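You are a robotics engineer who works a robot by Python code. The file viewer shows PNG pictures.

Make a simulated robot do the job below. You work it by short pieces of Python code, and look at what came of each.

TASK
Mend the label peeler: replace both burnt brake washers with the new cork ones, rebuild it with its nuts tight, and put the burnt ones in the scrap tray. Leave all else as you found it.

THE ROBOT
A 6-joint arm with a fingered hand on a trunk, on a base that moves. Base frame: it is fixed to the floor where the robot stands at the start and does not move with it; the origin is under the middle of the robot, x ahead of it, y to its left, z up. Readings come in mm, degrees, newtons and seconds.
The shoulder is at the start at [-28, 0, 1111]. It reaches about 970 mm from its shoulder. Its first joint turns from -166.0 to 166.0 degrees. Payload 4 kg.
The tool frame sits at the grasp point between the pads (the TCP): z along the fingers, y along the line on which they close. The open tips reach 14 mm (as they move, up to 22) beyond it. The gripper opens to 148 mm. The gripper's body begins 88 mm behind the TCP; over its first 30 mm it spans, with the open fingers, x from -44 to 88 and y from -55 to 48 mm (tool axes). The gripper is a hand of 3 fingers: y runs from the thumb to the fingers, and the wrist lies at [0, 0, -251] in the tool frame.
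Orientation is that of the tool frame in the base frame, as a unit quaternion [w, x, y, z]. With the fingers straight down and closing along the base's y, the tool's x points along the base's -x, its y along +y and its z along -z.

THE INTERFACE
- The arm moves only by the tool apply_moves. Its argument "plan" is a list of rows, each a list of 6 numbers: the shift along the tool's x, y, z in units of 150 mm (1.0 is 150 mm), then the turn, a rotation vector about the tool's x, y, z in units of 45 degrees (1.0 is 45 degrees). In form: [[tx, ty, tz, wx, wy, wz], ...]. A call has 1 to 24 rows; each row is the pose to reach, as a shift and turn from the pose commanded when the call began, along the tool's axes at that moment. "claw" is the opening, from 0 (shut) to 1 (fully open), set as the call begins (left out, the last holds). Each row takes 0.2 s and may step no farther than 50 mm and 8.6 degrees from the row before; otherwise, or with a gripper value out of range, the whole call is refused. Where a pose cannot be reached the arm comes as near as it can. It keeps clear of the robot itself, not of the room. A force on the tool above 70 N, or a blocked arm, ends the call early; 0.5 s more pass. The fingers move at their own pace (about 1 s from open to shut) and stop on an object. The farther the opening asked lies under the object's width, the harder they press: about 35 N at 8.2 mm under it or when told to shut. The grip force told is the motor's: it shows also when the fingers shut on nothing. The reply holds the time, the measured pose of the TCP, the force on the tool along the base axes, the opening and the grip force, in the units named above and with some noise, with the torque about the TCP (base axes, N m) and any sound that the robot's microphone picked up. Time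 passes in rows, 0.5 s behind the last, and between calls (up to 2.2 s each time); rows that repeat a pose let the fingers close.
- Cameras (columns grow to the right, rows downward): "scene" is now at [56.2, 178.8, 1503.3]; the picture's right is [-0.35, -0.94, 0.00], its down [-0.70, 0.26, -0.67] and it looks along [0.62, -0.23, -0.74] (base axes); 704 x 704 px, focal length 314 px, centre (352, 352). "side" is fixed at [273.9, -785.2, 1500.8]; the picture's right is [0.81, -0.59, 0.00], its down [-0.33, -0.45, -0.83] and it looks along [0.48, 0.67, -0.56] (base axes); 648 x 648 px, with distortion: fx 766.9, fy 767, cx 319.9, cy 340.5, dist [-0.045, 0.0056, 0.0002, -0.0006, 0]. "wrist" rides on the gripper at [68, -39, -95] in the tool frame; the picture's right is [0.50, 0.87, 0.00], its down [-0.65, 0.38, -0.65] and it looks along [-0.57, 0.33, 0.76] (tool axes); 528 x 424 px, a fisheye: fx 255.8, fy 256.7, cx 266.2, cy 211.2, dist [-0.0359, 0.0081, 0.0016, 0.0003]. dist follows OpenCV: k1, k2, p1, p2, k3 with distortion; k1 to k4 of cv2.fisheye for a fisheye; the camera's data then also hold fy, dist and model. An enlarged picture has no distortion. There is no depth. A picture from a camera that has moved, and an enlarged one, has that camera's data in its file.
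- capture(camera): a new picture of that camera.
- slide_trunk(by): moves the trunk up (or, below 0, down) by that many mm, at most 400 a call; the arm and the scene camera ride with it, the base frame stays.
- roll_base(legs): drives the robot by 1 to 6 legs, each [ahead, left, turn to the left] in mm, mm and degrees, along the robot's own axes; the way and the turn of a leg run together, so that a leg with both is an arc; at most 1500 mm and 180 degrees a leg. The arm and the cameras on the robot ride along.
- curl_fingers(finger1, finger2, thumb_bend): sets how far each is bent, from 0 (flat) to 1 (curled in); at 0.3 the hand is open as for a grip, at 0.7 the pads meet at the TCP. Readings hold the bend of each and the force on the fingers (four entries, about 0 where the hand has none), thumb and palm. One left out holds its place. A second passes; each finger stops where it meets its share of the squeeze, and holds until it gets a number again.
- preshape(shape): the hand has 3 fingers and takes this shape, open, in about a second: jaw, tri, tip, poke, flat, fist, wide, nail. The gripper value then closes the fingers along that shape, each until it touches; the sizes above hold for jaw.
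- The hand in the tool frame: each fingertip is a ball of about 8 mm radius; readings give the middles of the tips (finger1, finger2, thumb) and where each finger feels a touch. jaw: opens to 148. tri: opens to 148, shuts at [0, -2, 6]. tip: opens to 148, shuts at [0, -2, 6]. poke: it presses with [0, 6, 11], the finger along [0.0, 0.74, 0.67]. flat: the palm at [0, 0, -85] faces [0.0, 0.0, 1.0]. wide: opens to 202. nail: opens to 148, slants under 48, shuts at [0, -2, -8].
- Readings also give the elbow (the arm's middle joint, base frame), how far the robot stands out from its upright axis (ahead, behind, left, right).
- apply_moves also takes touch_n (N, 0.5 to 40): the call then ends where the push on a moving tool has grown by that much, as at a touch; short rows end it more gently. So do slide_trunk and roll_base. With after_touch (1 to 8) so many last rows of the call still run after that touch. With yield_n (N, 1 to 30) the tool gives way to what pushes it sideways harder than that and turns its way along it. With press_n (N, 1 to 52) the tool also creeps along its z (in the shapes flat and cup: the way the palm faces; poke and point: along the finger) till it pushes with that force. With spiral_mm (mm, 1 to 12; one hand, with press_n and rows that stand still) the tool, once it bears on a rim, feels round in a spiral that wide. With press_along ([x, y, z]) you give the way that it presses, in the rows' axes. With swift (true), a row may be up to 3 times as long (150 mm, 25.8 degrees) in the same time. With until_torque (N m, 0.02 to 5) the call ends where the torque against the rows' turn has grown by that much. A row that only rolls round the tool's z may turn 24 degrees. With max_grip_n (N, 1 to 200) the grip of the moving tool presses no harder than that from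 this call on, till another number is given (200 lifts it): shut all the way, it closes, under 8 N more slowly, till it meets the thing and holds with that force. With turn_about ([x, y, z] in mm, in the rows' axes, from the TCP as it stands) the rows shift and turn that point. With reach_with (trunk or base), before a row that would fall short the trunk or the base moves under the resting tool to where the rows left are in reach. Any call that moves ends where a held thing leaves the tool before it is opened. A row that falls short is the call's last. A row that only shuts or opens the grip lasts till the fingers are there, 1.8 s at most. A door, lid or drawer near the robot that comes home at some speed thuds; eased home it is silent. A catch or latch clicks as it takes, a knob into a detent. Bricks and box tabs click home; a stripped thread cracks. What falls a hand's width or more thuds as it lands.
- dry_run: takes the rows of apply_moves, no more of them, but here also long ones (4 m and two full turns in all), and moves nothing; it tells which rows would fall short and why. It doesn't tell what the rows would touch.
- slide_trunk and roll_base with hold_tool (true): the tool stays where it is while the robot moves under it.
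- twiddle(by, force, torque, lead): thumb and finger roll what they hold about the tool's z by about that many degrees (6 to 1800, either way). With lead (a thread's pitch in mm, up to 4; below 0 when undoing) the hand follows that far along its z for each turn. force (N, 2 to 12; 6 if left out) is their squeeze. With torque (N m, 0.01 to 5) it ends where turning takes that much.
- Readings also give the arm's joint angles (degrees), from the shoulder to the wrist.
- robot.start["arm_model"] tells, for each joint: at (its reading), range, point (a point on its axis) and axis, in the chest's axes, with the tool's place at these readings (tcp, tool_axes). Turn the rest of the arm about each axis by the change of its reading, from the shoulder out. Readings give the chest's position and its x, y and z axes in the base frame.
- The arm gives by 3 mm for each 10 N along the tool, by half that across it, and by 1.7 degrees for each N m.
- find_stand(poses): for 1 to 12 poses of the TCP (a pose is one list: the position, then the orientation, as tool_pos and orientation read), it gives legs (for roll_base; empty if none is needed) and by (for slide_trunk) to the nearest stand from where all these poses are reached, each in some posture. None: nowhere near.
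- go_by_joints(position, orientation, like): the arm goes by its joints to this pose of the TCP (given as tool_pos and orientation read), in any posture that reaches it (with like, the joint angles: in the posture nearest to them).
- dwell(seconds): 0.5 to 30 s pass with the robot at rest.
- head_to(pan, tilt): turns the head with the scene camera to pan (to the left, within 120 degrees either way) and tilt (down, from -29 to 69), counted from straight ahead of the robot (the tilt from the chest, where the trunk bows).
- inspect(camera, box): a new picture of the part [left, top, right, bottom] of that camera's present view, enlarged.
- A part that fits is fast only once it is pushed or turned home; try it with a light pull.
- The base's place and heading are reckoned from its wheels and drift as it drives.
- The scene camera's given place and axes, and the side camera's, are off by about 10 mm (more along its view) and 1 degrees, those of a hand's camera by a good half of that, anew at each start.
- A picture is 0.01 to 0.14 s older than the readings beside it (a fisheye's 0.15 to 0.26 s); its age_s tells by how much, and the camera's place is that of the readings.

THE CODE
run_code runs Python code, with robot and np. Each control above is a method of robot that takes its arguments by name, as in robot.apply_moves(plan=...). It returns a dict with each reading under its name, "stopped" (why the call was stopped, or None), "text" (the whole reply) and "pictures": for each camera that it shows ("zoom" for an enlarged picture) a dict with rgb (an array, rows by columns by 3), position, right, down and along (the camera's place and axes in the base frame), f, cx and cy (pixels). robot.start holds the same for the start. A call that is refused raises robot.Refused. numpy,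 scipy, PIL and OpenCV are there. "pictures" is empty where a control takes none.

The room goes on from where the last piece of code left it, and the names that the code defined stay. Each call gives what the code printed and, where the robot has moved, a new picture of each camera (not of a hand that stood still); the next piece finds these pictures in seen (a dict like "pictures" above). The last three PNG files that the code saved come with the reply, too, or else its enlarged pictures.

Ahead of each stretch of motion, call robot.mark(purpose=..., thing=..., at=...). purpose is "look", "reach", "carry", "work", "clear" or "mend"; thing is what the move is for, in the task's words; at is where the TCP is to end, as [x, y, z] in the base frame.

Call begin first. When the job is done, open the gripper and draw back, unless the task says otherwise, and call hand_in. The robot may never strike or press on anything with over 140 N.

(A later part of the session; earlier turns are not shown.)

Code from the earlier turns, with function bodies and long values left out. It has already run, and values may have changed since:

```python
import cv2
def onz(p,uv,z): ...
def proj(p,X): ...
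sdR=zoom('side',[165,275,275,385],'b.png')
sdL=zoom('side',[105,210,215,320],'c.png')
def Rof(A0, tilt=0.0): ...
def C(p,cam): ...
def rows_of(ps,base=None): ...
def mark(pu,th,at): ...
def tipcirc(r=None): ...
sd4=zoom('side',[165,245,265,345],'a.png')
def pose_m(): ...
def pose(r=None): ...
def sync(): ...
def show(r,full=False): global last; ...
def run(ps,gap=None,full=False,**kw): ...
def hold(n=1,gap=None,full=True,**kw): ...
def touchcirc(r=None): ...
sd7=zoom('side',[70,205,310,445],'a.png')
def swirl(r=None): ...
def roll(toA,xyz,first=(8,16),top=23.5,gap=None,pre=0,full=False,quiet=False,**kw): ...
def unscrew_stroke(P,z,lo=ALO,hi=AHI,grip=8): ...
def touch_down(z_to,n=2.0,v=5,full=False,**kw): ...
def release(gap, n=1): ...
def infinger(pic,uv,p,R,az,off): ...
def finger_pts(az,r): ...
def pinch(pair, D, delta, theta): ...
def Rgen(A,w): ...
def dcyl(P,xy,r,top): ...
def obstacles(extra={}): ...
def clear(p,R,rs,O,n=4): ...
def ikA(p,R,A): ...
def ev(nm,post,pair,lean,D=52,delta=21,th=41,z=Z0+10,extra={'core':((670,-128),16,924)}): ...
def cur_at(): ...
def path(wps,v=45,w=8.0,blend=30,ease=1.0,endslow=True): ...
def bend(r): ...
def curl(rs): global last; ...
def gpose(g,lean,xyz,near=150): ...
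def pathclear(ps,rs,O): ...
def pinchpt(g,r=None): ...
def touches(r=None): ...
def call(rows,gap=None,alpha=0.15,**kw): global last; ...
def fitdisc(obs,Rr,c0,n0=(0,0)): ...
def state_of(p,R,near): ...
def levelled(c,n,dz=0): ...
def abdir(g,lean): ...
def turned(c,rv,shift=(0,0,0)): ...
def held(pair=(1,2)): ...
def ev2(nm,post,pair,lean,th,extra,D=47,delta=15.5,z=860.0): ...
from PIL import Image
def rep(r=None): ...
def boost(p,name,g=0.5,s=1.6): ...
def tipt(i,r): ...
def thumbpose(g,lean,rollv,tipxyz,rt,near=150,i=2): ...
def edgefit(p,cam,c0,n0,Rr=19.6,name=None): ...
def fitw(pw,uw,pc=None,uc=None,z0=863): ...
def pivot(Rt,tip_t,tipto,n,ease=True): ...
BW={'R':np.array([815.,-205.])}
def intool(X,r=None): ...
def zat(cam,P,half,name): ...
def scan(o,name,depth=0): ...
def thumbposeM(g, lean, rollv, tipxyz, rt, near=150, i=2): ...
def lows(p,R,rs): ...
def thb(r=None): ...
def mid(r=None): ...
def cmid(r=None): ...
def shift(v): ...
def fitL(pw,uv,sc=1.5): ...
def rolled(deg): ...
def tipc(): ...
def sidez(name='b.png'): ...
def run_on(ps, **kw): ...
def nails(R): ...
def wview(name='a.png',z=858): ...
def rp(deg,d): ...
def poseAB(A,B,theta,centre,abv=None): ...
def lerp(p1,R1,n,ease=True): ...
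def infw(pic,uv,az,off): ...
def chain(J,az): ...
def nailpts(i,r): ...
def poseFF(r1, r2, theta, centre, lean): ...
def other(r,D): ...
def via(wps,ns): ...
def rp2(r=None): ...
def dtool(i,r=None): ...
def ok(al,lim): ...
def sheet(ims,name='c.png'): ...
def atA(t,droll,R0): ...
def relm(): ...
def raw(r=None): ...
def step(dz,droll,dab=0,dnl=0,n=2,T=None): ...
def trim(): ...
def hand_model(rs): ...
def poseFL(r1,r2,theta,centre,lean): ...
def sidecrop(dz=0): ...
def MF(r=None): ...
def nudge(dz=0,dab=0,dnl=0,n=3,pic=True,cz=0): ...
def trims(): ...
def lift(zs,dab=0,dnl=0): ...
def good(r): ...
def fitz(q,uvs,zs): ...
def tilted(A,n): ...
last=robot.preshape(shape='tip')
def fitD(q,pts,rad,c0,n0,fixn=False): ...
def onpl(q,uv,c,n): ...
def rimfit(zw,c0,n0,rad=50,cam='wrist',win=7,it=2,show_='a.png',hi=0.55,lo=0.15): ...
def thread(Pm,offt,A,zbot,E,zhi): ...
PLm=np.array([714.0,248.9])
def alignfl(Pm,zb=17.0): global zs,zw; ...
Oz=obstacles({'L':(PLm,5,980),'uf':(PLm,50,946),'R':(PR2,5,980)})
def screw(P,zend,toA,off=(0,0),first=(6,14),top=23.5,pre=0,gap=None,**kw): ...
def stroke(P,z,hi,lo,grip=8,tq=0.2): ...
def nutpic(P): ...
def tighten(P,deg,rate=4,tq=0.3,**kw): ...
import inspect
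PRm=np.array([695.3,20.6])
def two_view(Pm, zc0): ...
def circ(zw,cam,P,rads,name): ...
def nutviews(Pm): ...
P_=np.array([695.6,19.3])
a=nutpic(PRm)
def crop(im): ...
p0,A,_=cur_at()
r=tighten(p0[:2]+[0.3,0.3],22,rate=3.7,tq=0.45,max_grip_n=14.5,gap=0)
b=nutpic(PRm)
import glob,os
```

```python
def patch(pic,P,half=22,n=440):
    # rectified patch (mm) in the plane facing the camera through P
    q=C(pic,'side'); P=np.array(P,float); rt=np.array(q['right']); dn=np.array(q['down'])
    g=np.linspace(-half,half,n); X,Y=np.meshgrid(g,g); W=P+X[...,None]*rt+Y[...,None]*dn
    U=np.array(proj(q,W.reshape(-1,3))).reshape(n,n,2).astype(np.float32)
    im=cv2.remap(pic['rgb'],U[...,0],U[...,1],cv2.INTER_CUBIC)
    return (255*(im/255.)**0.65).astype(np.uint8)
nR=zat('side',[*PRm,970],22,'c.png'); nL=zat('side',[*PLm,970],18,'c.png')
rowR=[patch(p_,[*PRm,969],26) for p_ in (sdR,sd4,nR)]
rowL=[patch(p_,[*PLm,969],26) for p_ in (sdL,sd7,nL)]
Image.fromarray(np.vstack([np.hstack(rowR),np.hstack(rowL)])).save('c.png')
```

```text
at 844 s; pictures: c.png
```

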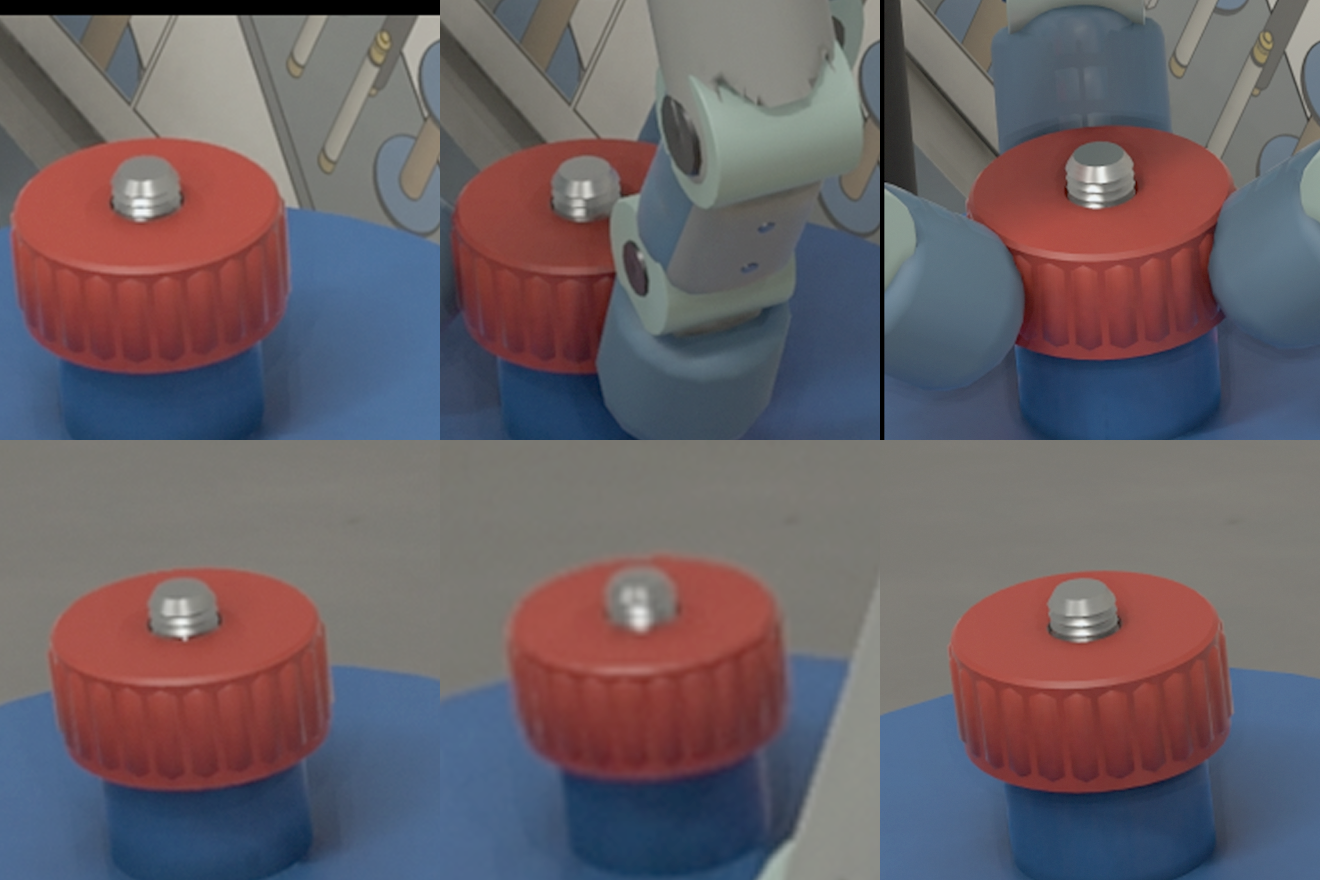

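```python
from scipy import ndimage as ndi
def feats(pic,P):
    im=patch(pic,P,26,1040).astype(np.float32); im=cv2.GaussianBlur(im,(0,0),2.5)
    red=(im[...,0]-(im[...,1]+im[...,2])/2)/(im.sum(2)/3+5)
    m=red>0.35; lab,n=ndi.label(m); big=lab==(1+np.argmax(ndi.sum(m,lab,range(1,n+1))))
    hole=ndi.binary_fill_holes(big)&~big; lab,n=ndi.label(hole); h=lab==(1+np.argmax(ndi.sum(hole,lab,range(1,n+1))))
    cy,cx=ndi.center_of_mass(h); out=[]
    def cross(v,i0,i1):
        s=v[i0:i1]; t=(s[:4].mean()+s[-4:].mean())/2; g=np.sign(s-t); k=np.nonzero(g[:-1]!=g[1:])[0]; k=k[len(k)//2]
        return i0+k+(t-s[k])/(s[k+1]-s[k])
    xs=range(int(cx)-25,int(cx)+15,2)
    top=[];back=[]
    for x in xs:
        y0=np.nonzero(h[:,x])[0].min(); top.append(cross(red[:,x],y0-12,y0+12))
        y1=np.nonzero(big[:,x])[0].min(); back.append(cross(red[:,x],y1-12,y1+12))
    bot=[]
    for x in range(int(cx),int(cx)+50,2):
        y2=np.nonzero(big[:,x])[0].max(); bot.append(cross(red[:,x],y2-12,y2+16))
    return cx,np.mean(top),np.mean(back),np.mean(bot),im
for nm,P,old,cam_h in (('R',PRm,sdR,22),('L',PLm,sdL,18)):
    new=zat('side',[*P,970],60,'c.png')
    for lab,p_ in (('old',old),('new',new),('new hi',nR if nm=='R' else nL)):
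        cx,t,bk,bt,im=feats(p_,[*P,969]); print(nm,lab,'cx %.1f posttop %.1f  back-top %.2f  bottom-top %.2f  size %.2f'%(cx,t,bk-t,bt-t,bt-bk))
```

```text
R old cx 344.0 posttop 368.1  back-top -40.52  bottom-top 515.49  size 556.01
R new cx 518.4 posttop 330.6  back-top -31.62  bottom-top 520.79  size 552.41
R new hi cx 519.6 posttop 333.9  back-top -35.47  bottom-top 517.21  size 552.69
L old cx 431.6 posttop 325.9  back-top -21.18  bottom-top 504.25  size 525.43
L new cx 477.1 posttop 326.5  back-top -17.94  bottom-top 508.50  size 526.44
L new hi cx 478.5 posttop 326.8  back-top -15.50  bottom-top 507.70  size 523.20
at 844 s; pictures: c.png
```

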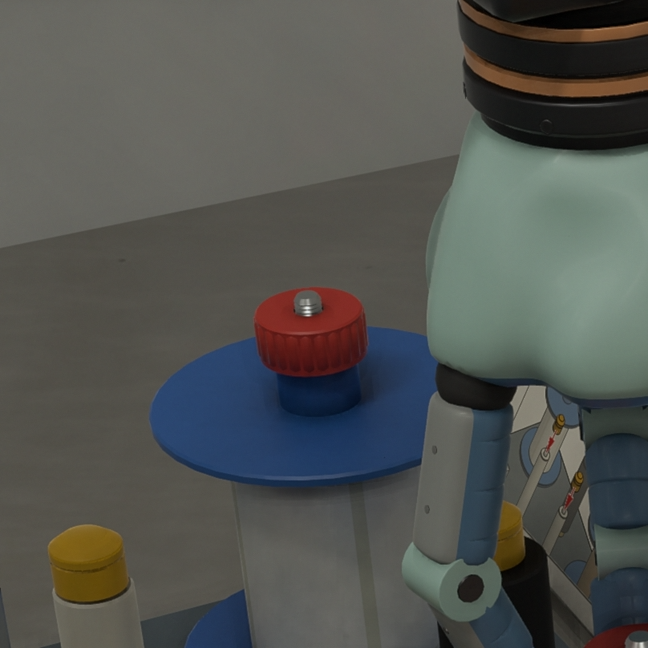

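```python
p0,A,_=cur_at(); a=nutpic(PRm)
r=tighten(p0[:2]+[0.0,0.4],20,rate=3.4,tq=0.3,max_grip_n=14.5,gap=0)
print(touchcirc(), [k for k in r.keys() if 'sound' in k or 'heard' in k])
b=nutpic(PRm); Image.fromarray(np.vstack([crop(a),crop(b)])).save('c.png')
```

```text
t 845.4 A -47.0 j7 134.8 stop None pos [697.2, 21.1, 972.6] F [1.4, -0.2, 2.6] Tz 0.42 ff [14.4, 12.3, 13.5] swirl [ 2.2 -2.7 -0.3] []
(array([696.77,  20.16, 967.6 ]), np.float64(30.1)) []
at 845 s; pictures: scene, wrist, side, c.png
```

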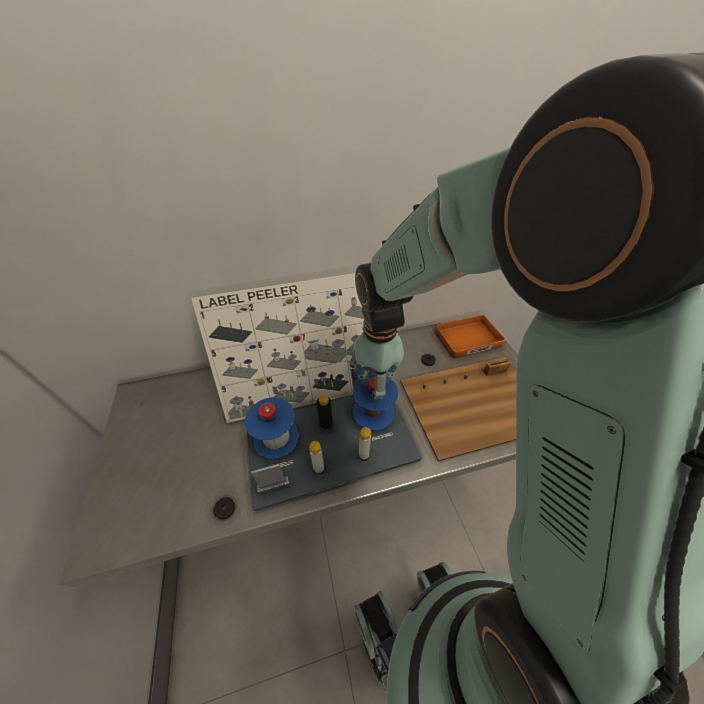

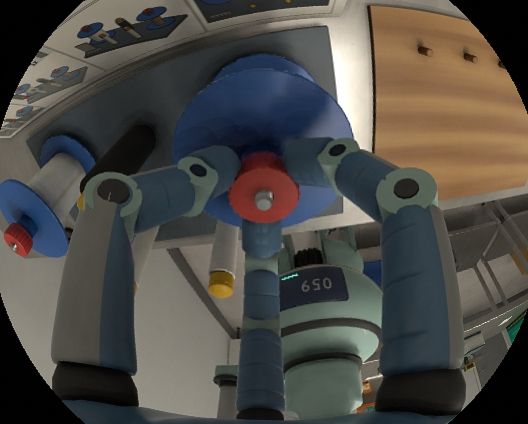

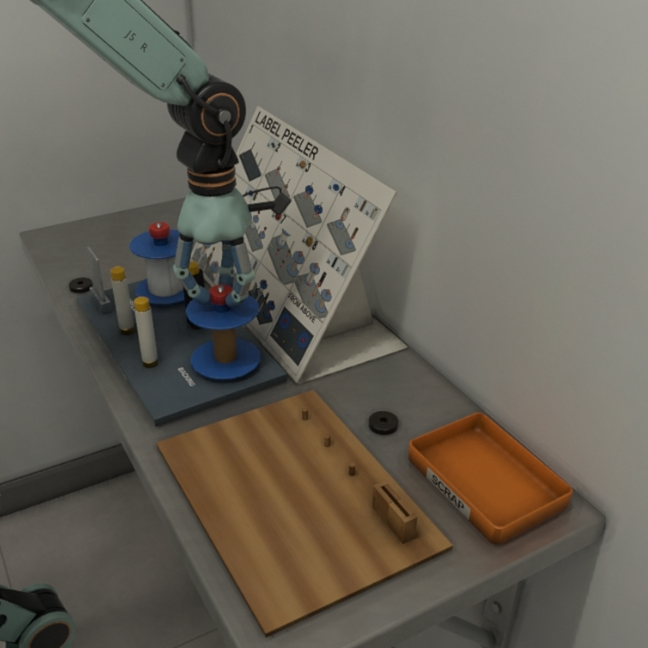

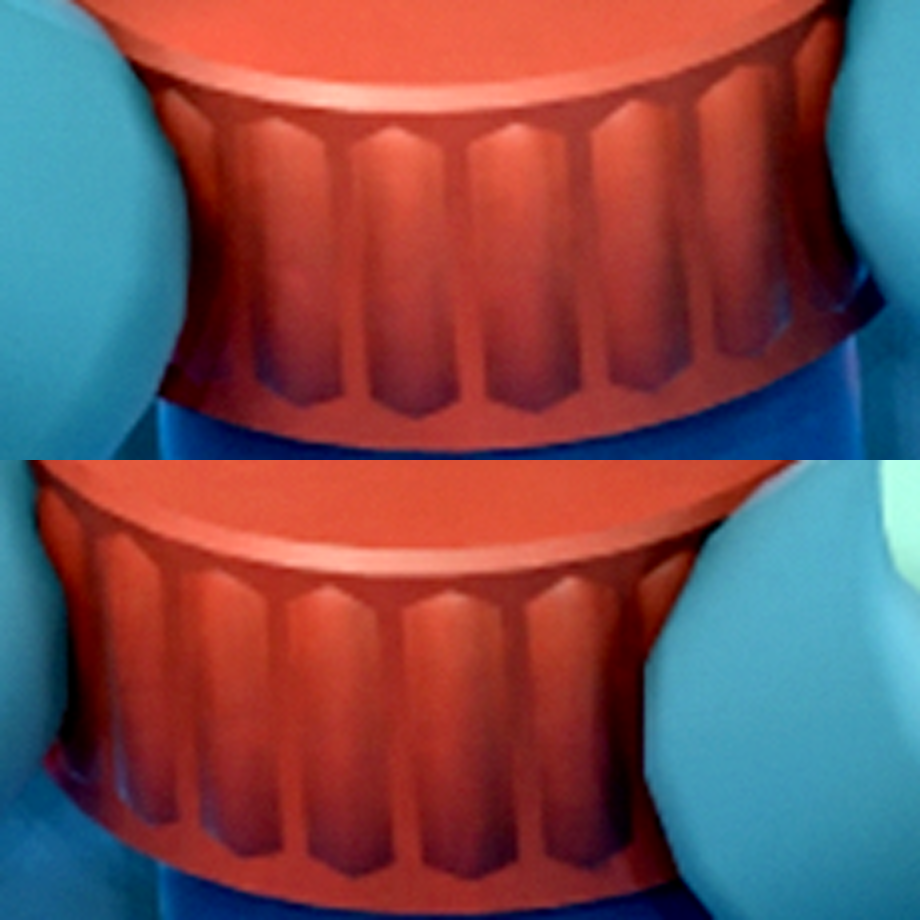

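```python
zs=zat('side',[830,-290,840],110,'c.png'); q=C(zs,'side'); v=zs['rgb'].copy()
th=np.radians(np.arange(0,360,10))
for u in np.array(proj(q,np.c_[807+17*np.cos(th),-202.6+17*np.sin(th),np.full(36,841.)])): cv2.circle(v,(int(u[0]),int(u[1])),1,(0,255,0),-1)
for P in [(793,-271,859),(909,-275,859),(894,-442,859),(781,-434,859),(842,-325,837),(838,-385,837)]:
    u=np.array(proj(q,np.array([P],float)))[0]; cv2.circle(v,(int(u[0]),int(u[1])),3,(0,0,255),-1)
Image.fromarray(v).save('c.png')
for P,A in (((807,-202.6,836),0),((842,-322,839),0),((838,-380,839),0),((612,380,836),60)):
    d=robot.dry_run(plan=rows_of([(np.array([P[0],P[1],1000.]),Rof(A)),(np.array(P,float),Rof(A))])); print(P,d['text'].split('\n')[0], ikA(np.array(P,float),Rof(A),A))
print(BW,Oz)
```

```text
(807, -202.6, 836) every row is in reach ([23.0, 46.0, 80.0, 5.0, 46.0, 63.0], np.float64(0.0))
(842, -322, 839) every row is in reach ([32.0, 61.0, 49.0, 5.0, 63.0, 56.0], np.float64(0.0))
(838, -380, 839) every row is in reach ([36.0, 70.0, 30.0, 5.0, 73.0, 53.0], np.float64(0.0))
(612, 380, 836) every row is in reach ([-44.0, 36.0, 106.0, -11.0, 32.0, 83.0], np.float64(0.0))
{'R': array([ 807. , -202.6]), 'L': array([612., 380.])} {'K': <function obstacles.<locals>.<lambda> at 0x7f8d7c9bc360>, 'W1': <function obstacles.<locals>.<lambda> at 0x7f8d7c9bf060>, 'W2': <function obstacles.<locals>.<lambda> at 0x7f8d7c9bcc20>, 'plate': <function obstacles.<locals>.<lambda> at 0x7f8d7c9bc180>, 'card': <function obstacles.<locals>.card at 0x7f8d7c9bdee0>, 'L': <function obstacles.<locals>.<lambda>.<locals>.<lambda> at 0x7f8d7c9be8e0>, 'uf': <function obstacles.<locals>.<lambda>.<locals>.<lambda> at 0x7f8d7c9bd760>, 'R': <function obstacles.<locals>.<lambda>.<locals>.<lambda> at 0x7f8d7c9be3e0>}
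at 845 s; pictures: scene, wrist, side, c.png
```

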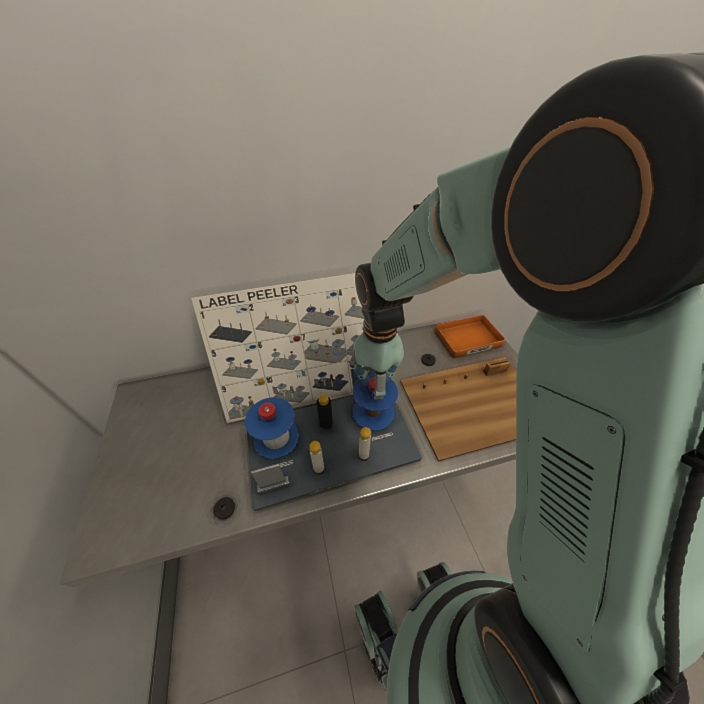

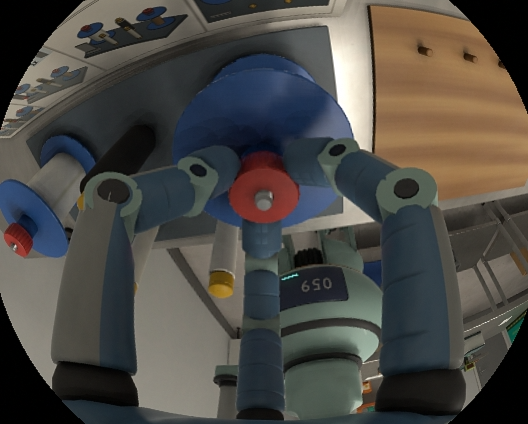

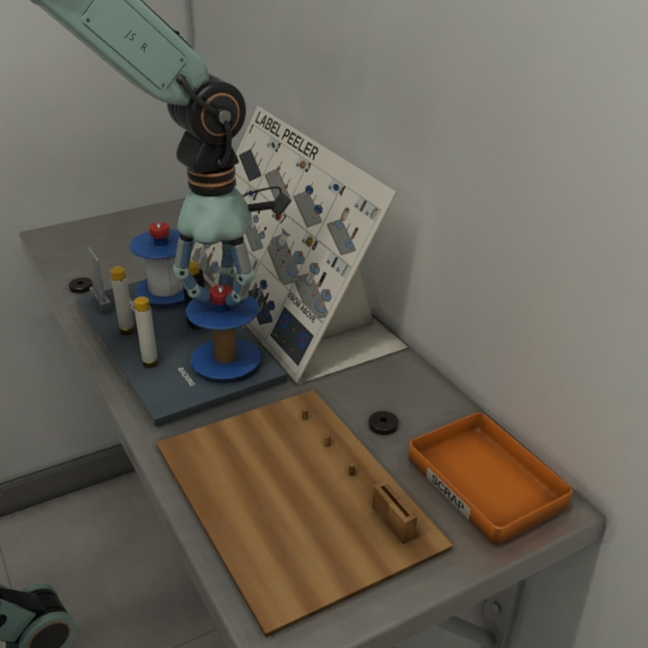

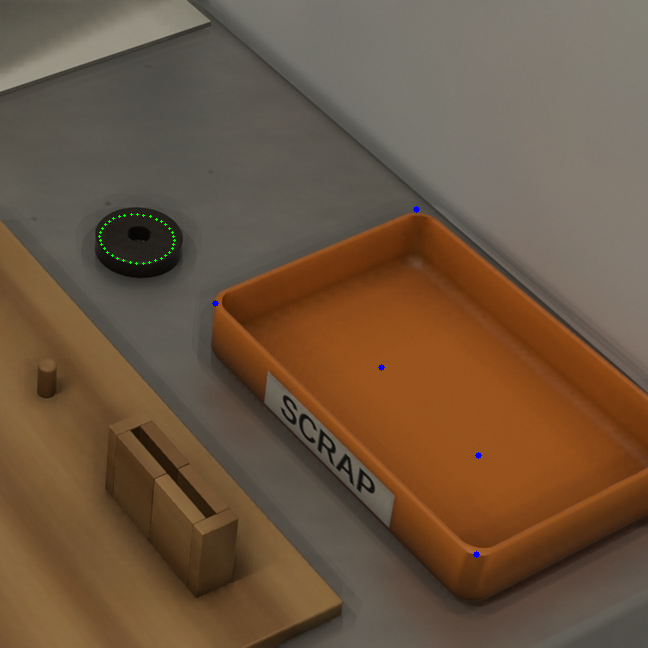

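```python
wl=[onz(q,u,834.5) for u in ((250,55),(400,183),(640,382))]; print(np.round(wl,0))
O=obstacles({'R':(tuple(PRm),50,946),'L':(tuple(PLm),50,946),'Ln':(tuple(PLm),16,980)})
print(clear(*pose(),[82,82,82],O))
O=obstacles({'R':(tuple(PRm),50,946),'Rn':(tuple(PRm),16,980),'p1':((725,-138),4,860),'p2':((719,-198),4,860),'p3':((713,-257),4,860)})
p0=cur_at()[0]
ps=path([([p0[0],p0[1],1022],-40),([715,-120,1010],60),([803,-200,935],140),([807,-202.6,872],146)],v=44,w=8.3,blend=[18,60,35])
print(len(ps),pathclear(ps[2:],[60,60,60],O),pathclear(ps[8:],[34,34,34],O)); print(clear(np.array([807,-202.6,843]),Rof(146),[32,32,32],O))
```

```text
[[ 952. -117.  834.]
 [ 941. -237.  834.]
 [ 929. -393.  834.]]
[(20.3, 'f1', 'W2'), (28.2, 'f1', 'R'), (28.5, 'f2', 'R'), (29.6, 'f0', 'R')]
26 (20.0, 'f2', 'Rn', 5) (36.0, 'f2', 'Rn', 0)
[(48.9, 'f0', 'p1'), (52.9, 'f2', 'p3'), (61.5, 'f2', 'p2'), (63.1, 'f0', 'p2')]
at 845 s; pictures: none, as the robot has not moved
```

```python
mark('clear','right nut',[*p0[:2],1020])
r=robot.preshape(shape='nail'); last=r; show(r); sync()
p0=cur_at()[0]
ps=path([([p0[0],p0[1],1024],-40),([715,-120,1012],60),([803,-200,935],140),([807,-202.6,872],146)],v=44,w=8.3,blend=[18,60,35])
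mark('reach','right burnt washer',[807,-202.6,872])
r=run_on(ps[:10])
if not r['stopped']: r=run(ps[10:],gap=52,full=True)
zw=zat('wrist',[807,-202.6,840],70,'b.png'); circ(zw,'wrist',[807,-202.6,842.5],(19.3,5),'b.png')
```

```text
t 846.3 stop None pos [695.6, 20.8, 972.2] cmd [695.9  20.  973.4] F [0.0, -0.2, -0.1] T [-0.01, 0.0, 0.01] gap 138.4 ff [0.0, 0.1, 0.1, 0.0] j7 135.4
t 848.8 stop None pos [708.9, -72.8, 1016.2] cmd [ 709.   -73.3 1015.7] F [0.3, -0.2, 0.0] T [0.01, 0.0, -0.01] gap 147.7 ff [0.0, 0.0, 0.1, 0.0] j7 46.6
t 852.3 stop None pos [807.3, -203.7, 873.1] cmd [ 807.  -202.8  872.2] F [-0.4, -0.2, -0.2] T [-0.05, -0.03, 0.01] gap 51.8 ff [0.0, 0.1, 0.1, 0.0] j7 -83.2
  bend [0.59, 0.59, 0.49] tips [[29.2, 16.9, -6.4], [-29.0, 17.3, -5.3], [-0.3, -33.8, -5.2]] touch None q [24.0, 43.1, 0.0, 79.7, 5.0, 50.4, -83.2]
at 852 s; pictures: scene, wrist, side, b.png
```

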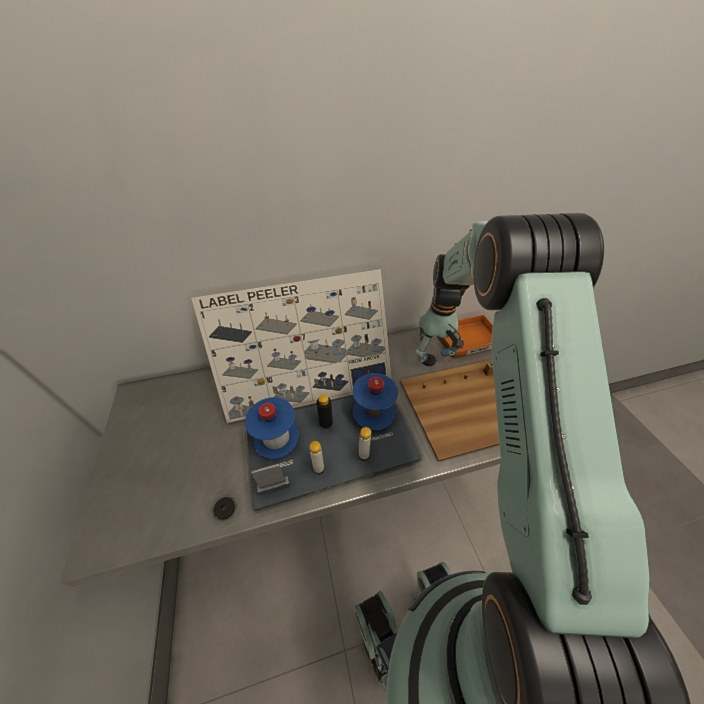

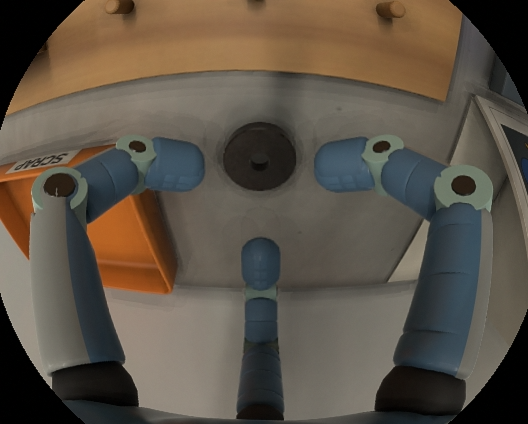

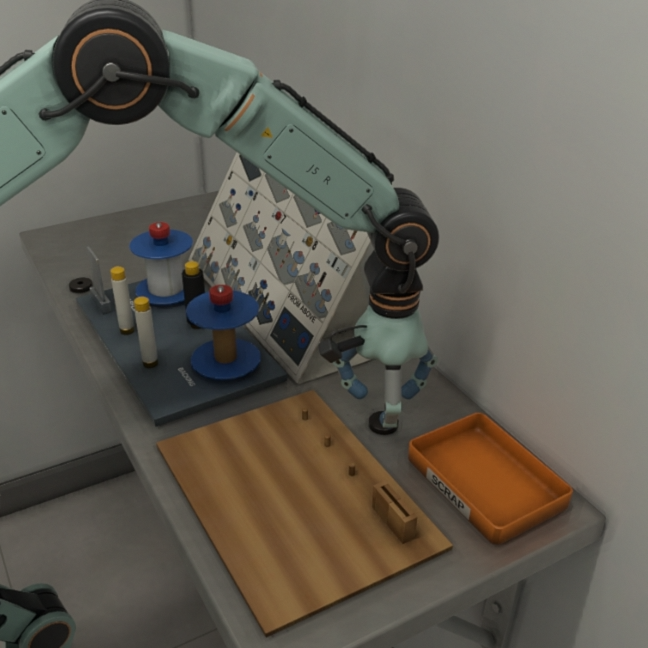

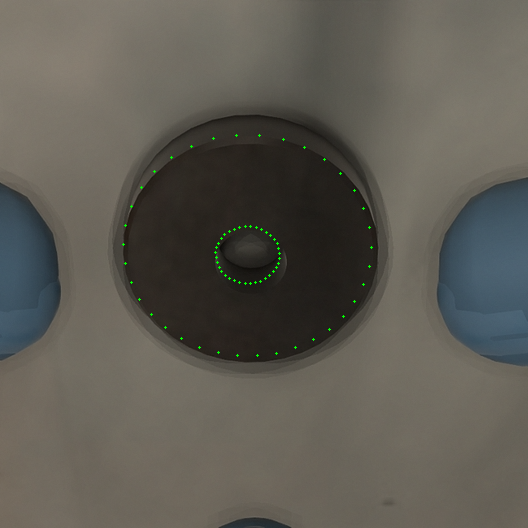

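```python
Pw=np.array([807.9,-201.8])
mark('reach','right burnt washer',[*Pw,836])
r=run(path([([*Pw,856],146),([*Pw,843],146)],v=15,blend=5),gap=46)
r=touch_down(831,n=2,v=2.5,full=True)
```

```text
t 853.4 stop None pos [807.9, -201.2, 842.4] cmd [ 807.9 -201.7  842.9] F [1.3, 0.3, -1.2] T [0.01, -0.01, -0.01] gap 46.9 ff [0.0, 0.0, 0.0, 0.0] j7 -83.1
t 854.9 stop stopped in row 5: the force on the tool changed by as much as was asked; the commanded pose now lies on the row's line, as far along as the tool got pos [806.9, -201.9, 835.8] cmd [ 807.8 -201.7  835.8] F [0.1, -0.3, 0.4] T [-0.01, -0.01, 0.0] gap 47.4 ff [0.0, 0.0, 0.0, 0.0] j7 -83.2
  bend [0.61, 0.61, 0.5] tips [[27.5, 16.1, -7.5], [-26.6, 15.7, -7.5], [-0.7, -30.7, -7.7]] touch None q [23.7, 46.7, 0.0, 79.7, 5.3, 46.8, -83.2]
at 855 s; pictures: scene, wrist, side
```

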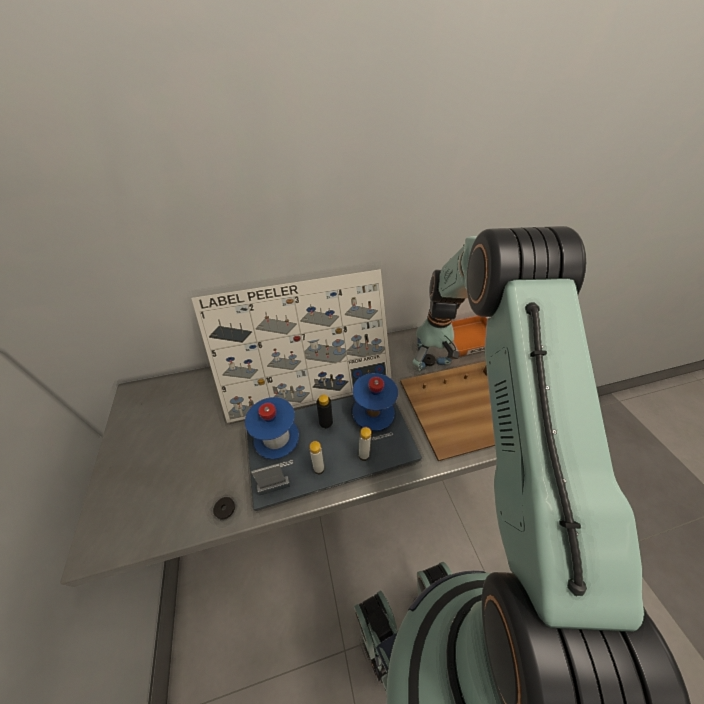

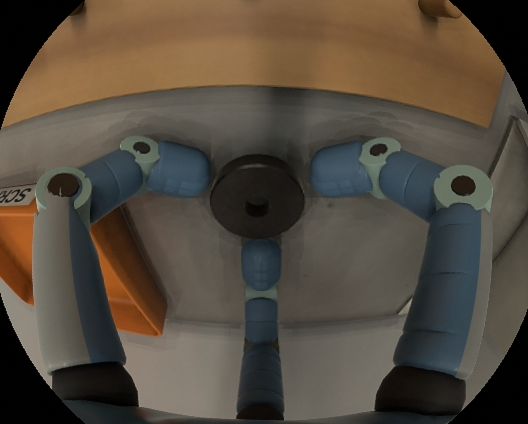

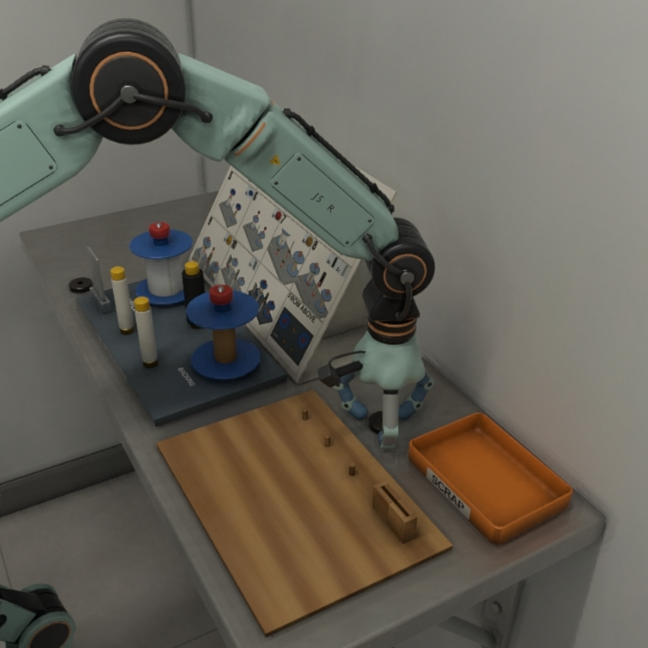

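```python
r=hold(3,gap=0,max_grip_n=5,press_n=3)
if min(r['finger forces'][i] for i in (0,1,4))<2: r=hold(2,gap=0,max_grip_n=5,press_n=3)
p0=cur_at()[0]
mark('carry','right burnt washer',[835,-330,846])
r=run([(p0+[0,0,d],Rof(146)) for d in (4,11,19,27,35)],full=True)
zs=zat('side',last['tool_pos'],50,'c.png')
```

```text
t 856.9 stop None pos [807.1, -202.0, 833.7] cmd [ 807.1 -202.   833.7] F [-0.1, 0.6, 2.7] T [-0.07, 0.0, -0.01] gap 34.8 ff [3.8, 4.7, 4.7, 0.0] j7 -83.1
  bend [0.66, 0.66, 0.53] tips [[21.4, 12.1, -9.1], [-20.0, 12.0, -8.7], [0.1, -26.4, -8.8]] touch [[16.7, 7.1, -8.0], [-16.5, 8.1, -6.8], [0.4, -21.1, -7.1]] q [23.6, 46.8, 0.0, 79.7, 5.2, 46.6, -83.1]
t 858.3 stop None pos [807.3, -201.0, 867.7] cmd [ 807.1 -201.8  868.6] F [0.8, -0.3, 0.2] T [0.01, 0.01, -0.03] gap 34.4 ff [3.6, 3.3, 3.5, 0.1] j7 -82.8
  bend [0.66, 0.66, 0.53] tips [[21.4, 12.1, -9.1], [-21.1, 12.1, -8.0], [1.1, -26.4, -7.5]] touch [[16.6, 6.2, -9.1], [-16.7, 7.5, -9.0], [-0.1, -20.1, -8.1]] q [23.6, 43.2, 0.0, 80.7, 4.4, 48.7, -82.8]
at 858 s; pictures: scene, wrist, side, c.png
```

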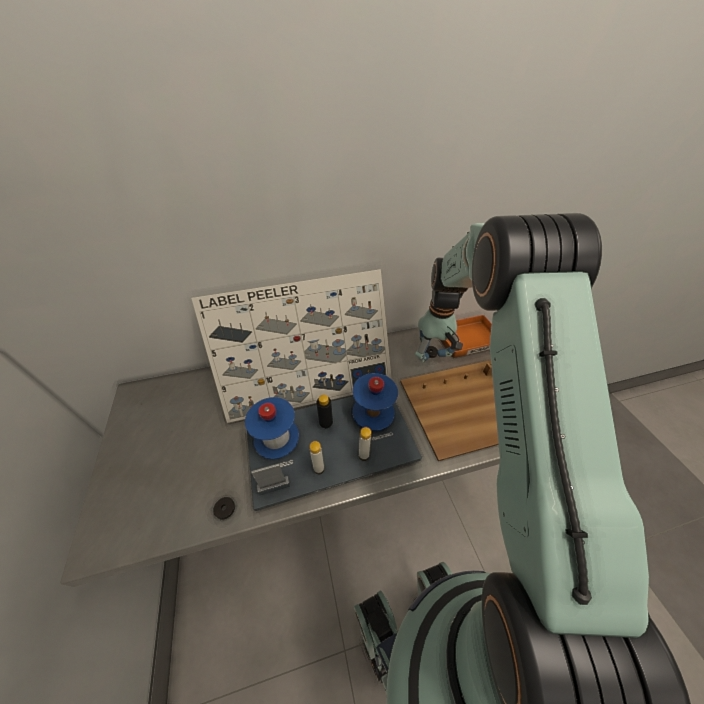

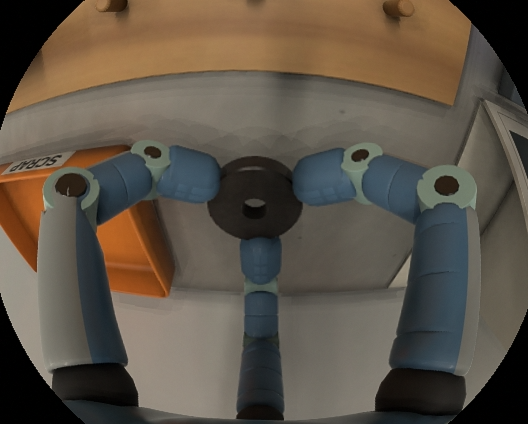

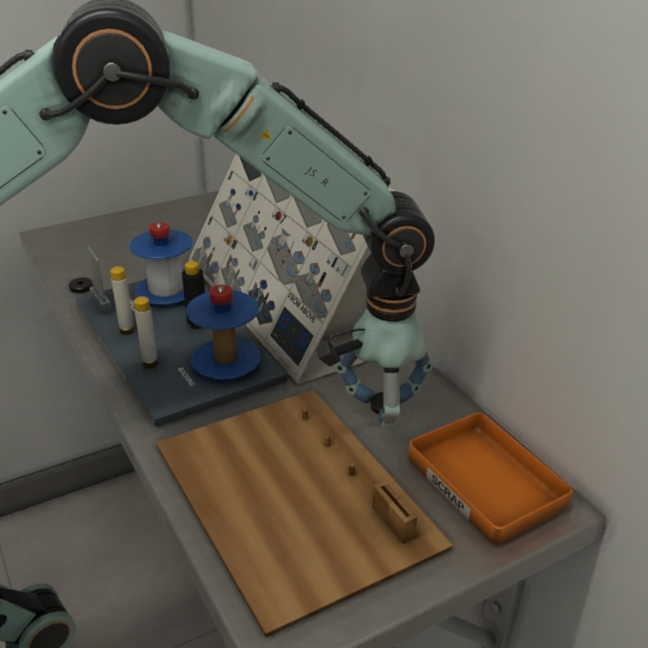

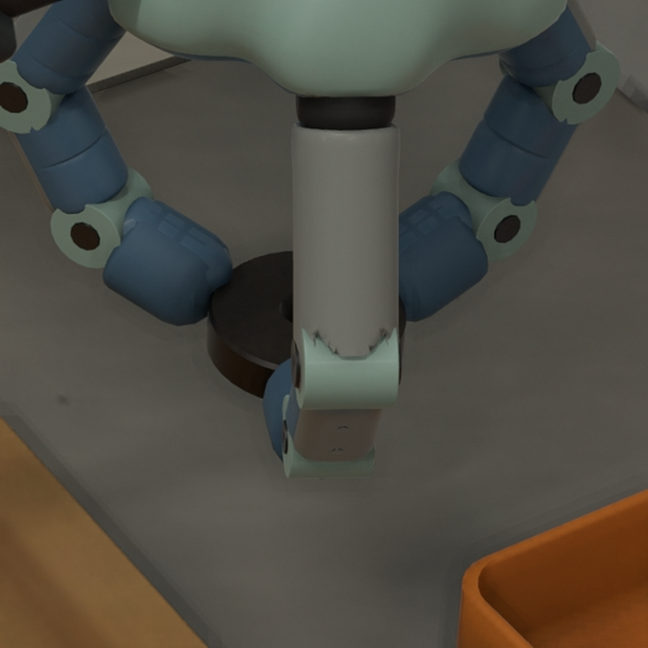

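```python
Pt=np.array([832,-376.])
mark('carry','right burnt washer',[*Pt,838])
p0=cur_at()[0]
ps=path([([p0[0]+2,p0[1]-10,892],146),([*Pt,890],146),([*Pt,868],146)],v=30,blend=[20,16],ease=1.5)
r=run(ps,full=True)
pw=robot.capture(camera='wrist')['pictures']['wrist']; qw=C(pw,'wrist'); v=pw['rgb'].copy()
cor=np.array([(793,-271,859),(909,-275,859),(894,-442,859),(781,-434,859)],float)
for i in range(4):
    for u in np.array(proj(qw,np.linspace(cor[i],cor[(i+1)%4],25))): cv2.circle(v,(int(u[0]),int(u[1])),1,(0,255,0),-1)
Image.fromarray(cv2.resize(v,None,fx=2,fy=2,interpolation=cv2.INTER_CUBIC)).save('b.png')
zs=zat('side',[835,-365,850],95,'c.png')
```

```text
t 860.6 stop None pos [832.4, -376.6, 868.1] cmd [ 832.1 -376.1  868. ] F [0.6, -0.4, 0.3] T [-0.01, 0.0, 0.0] gap 34.2 ff [3.2, 3.5, 4.2, 0.0] j7 -93.8
  bend [0.66, 0.66, 0.53] tips [[20.9, 12.2, -7.4], [-21.1, 12.1, -8.0], [0.4, -26.5, -7.7]] touch [[16.6, 6.3, -7.4], [-16.4, 8.1, -8.6], [-0.6, -21.2, -8.1]] q [35.9, 65.1, 0.0, 36.6, 5.1, 71.7, -93.8]
at 861 s; pictures: scene, wrist, side, b.png, c.png
```

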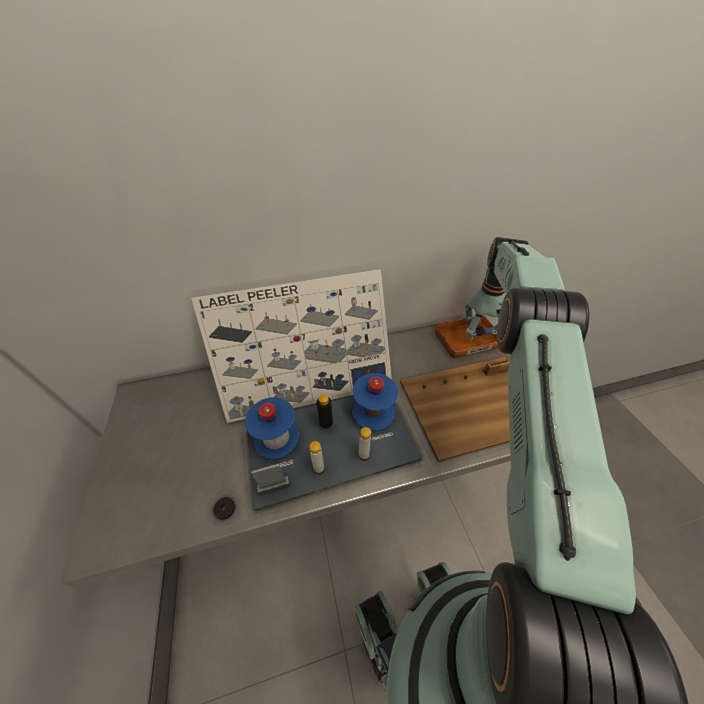

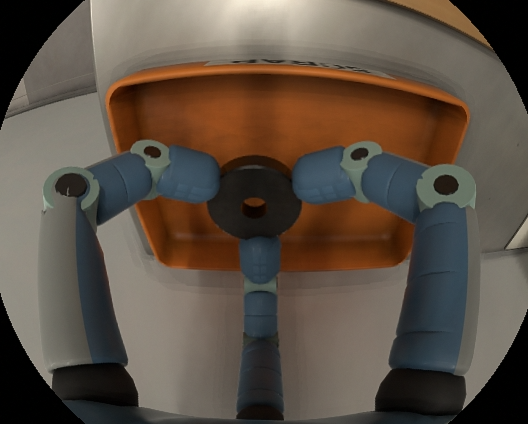

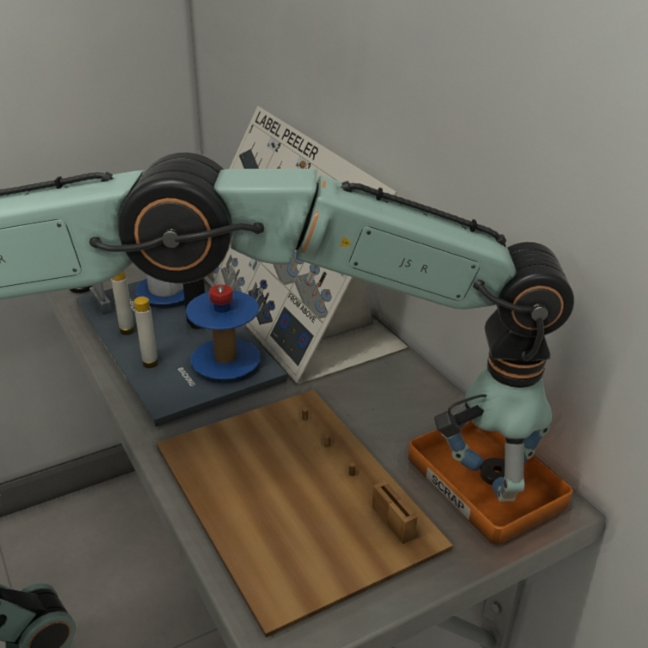

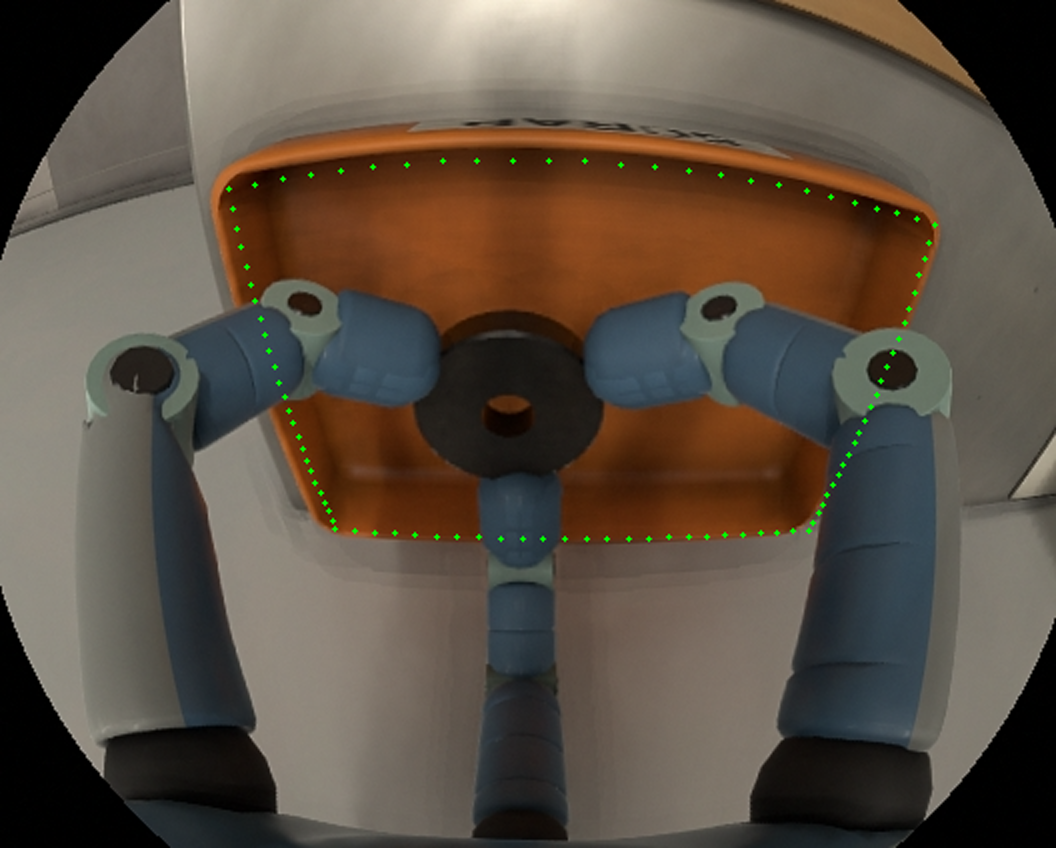

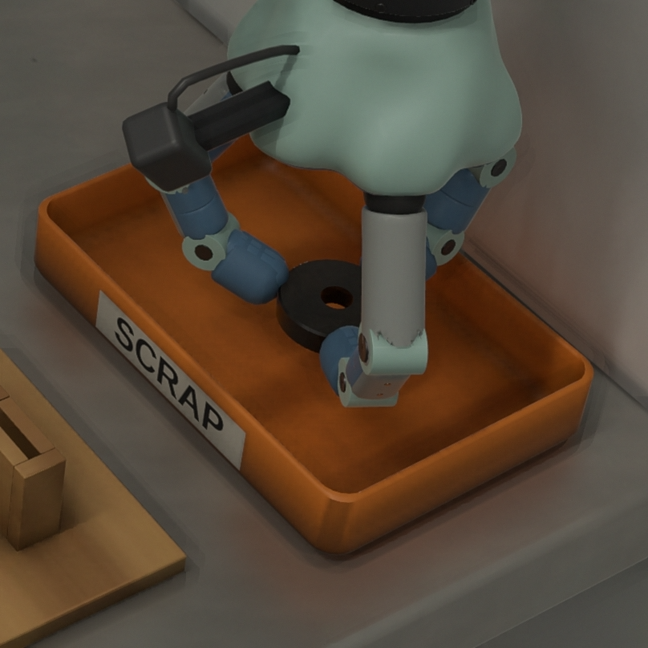

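```python
Pt=np.array([830.5,-378.])
r=run(path([([*Pt,860],146),([*Pt,833],146)],v=4.5,blend=3,ease=0),touch_n=1.8,full=True)
mark('clear','right burnt washer',[*Pt,885])
r=call([[0,0,-1.5/150,0,0,0]],46); show(r,True)
zs=zat('side',[835,-365,850],95,'c.png')
```

```text
t 862.9 stop stopped in row 8: the force on the tool changed by as much as was asked; the commanded pose now lies on the row's line, as far along as the tool got pos [830.7, -377.8, 838.6] cmd [ 830.5 -378.   838.6] F [0.2, -0.7, 1.3] T [-0.02, -0.04, 0.01] gap 34.3 ff [3.3, 4.2, 4.8, 0.1] j7 -94.0
  bend [0.66, 0.66, 0.53] tips [[20.9, 12.2, -7.4], [-20.7, 11.1, -8.6], [0.4, -26.5, -7.7]] touch [[16.8, 7.0, -8.1], [-16.6, 8.5, -9.8], [-0.4, -21.3, -8.4]] q [35.9, 67.5, 0.0, 36.5, 5.2, 69.4, -94.0]
t 863.5 stop None pos [830.8, -377.5, 840.7] cmd [ 830.6 -377.9  840.2] F [0.2, -0.1, 0.9] T [0.02, 0.02, 0.01] gap 37.3 ff [0.0, 0.1, 0.0, 0.0] j7 -94.0
  bend [0.65, 0.64, 0.51] tips [[22.1, 13.0, -7.7], [-22.4, 13.6, -8.0], [0.3, -28.1, -8.6]] touch None q [35.9, 67.2, 0.0, 36.9, 5.2, 69.3, -94.0]
at 863 s; pictures: scene, wrist, side, c.png
```

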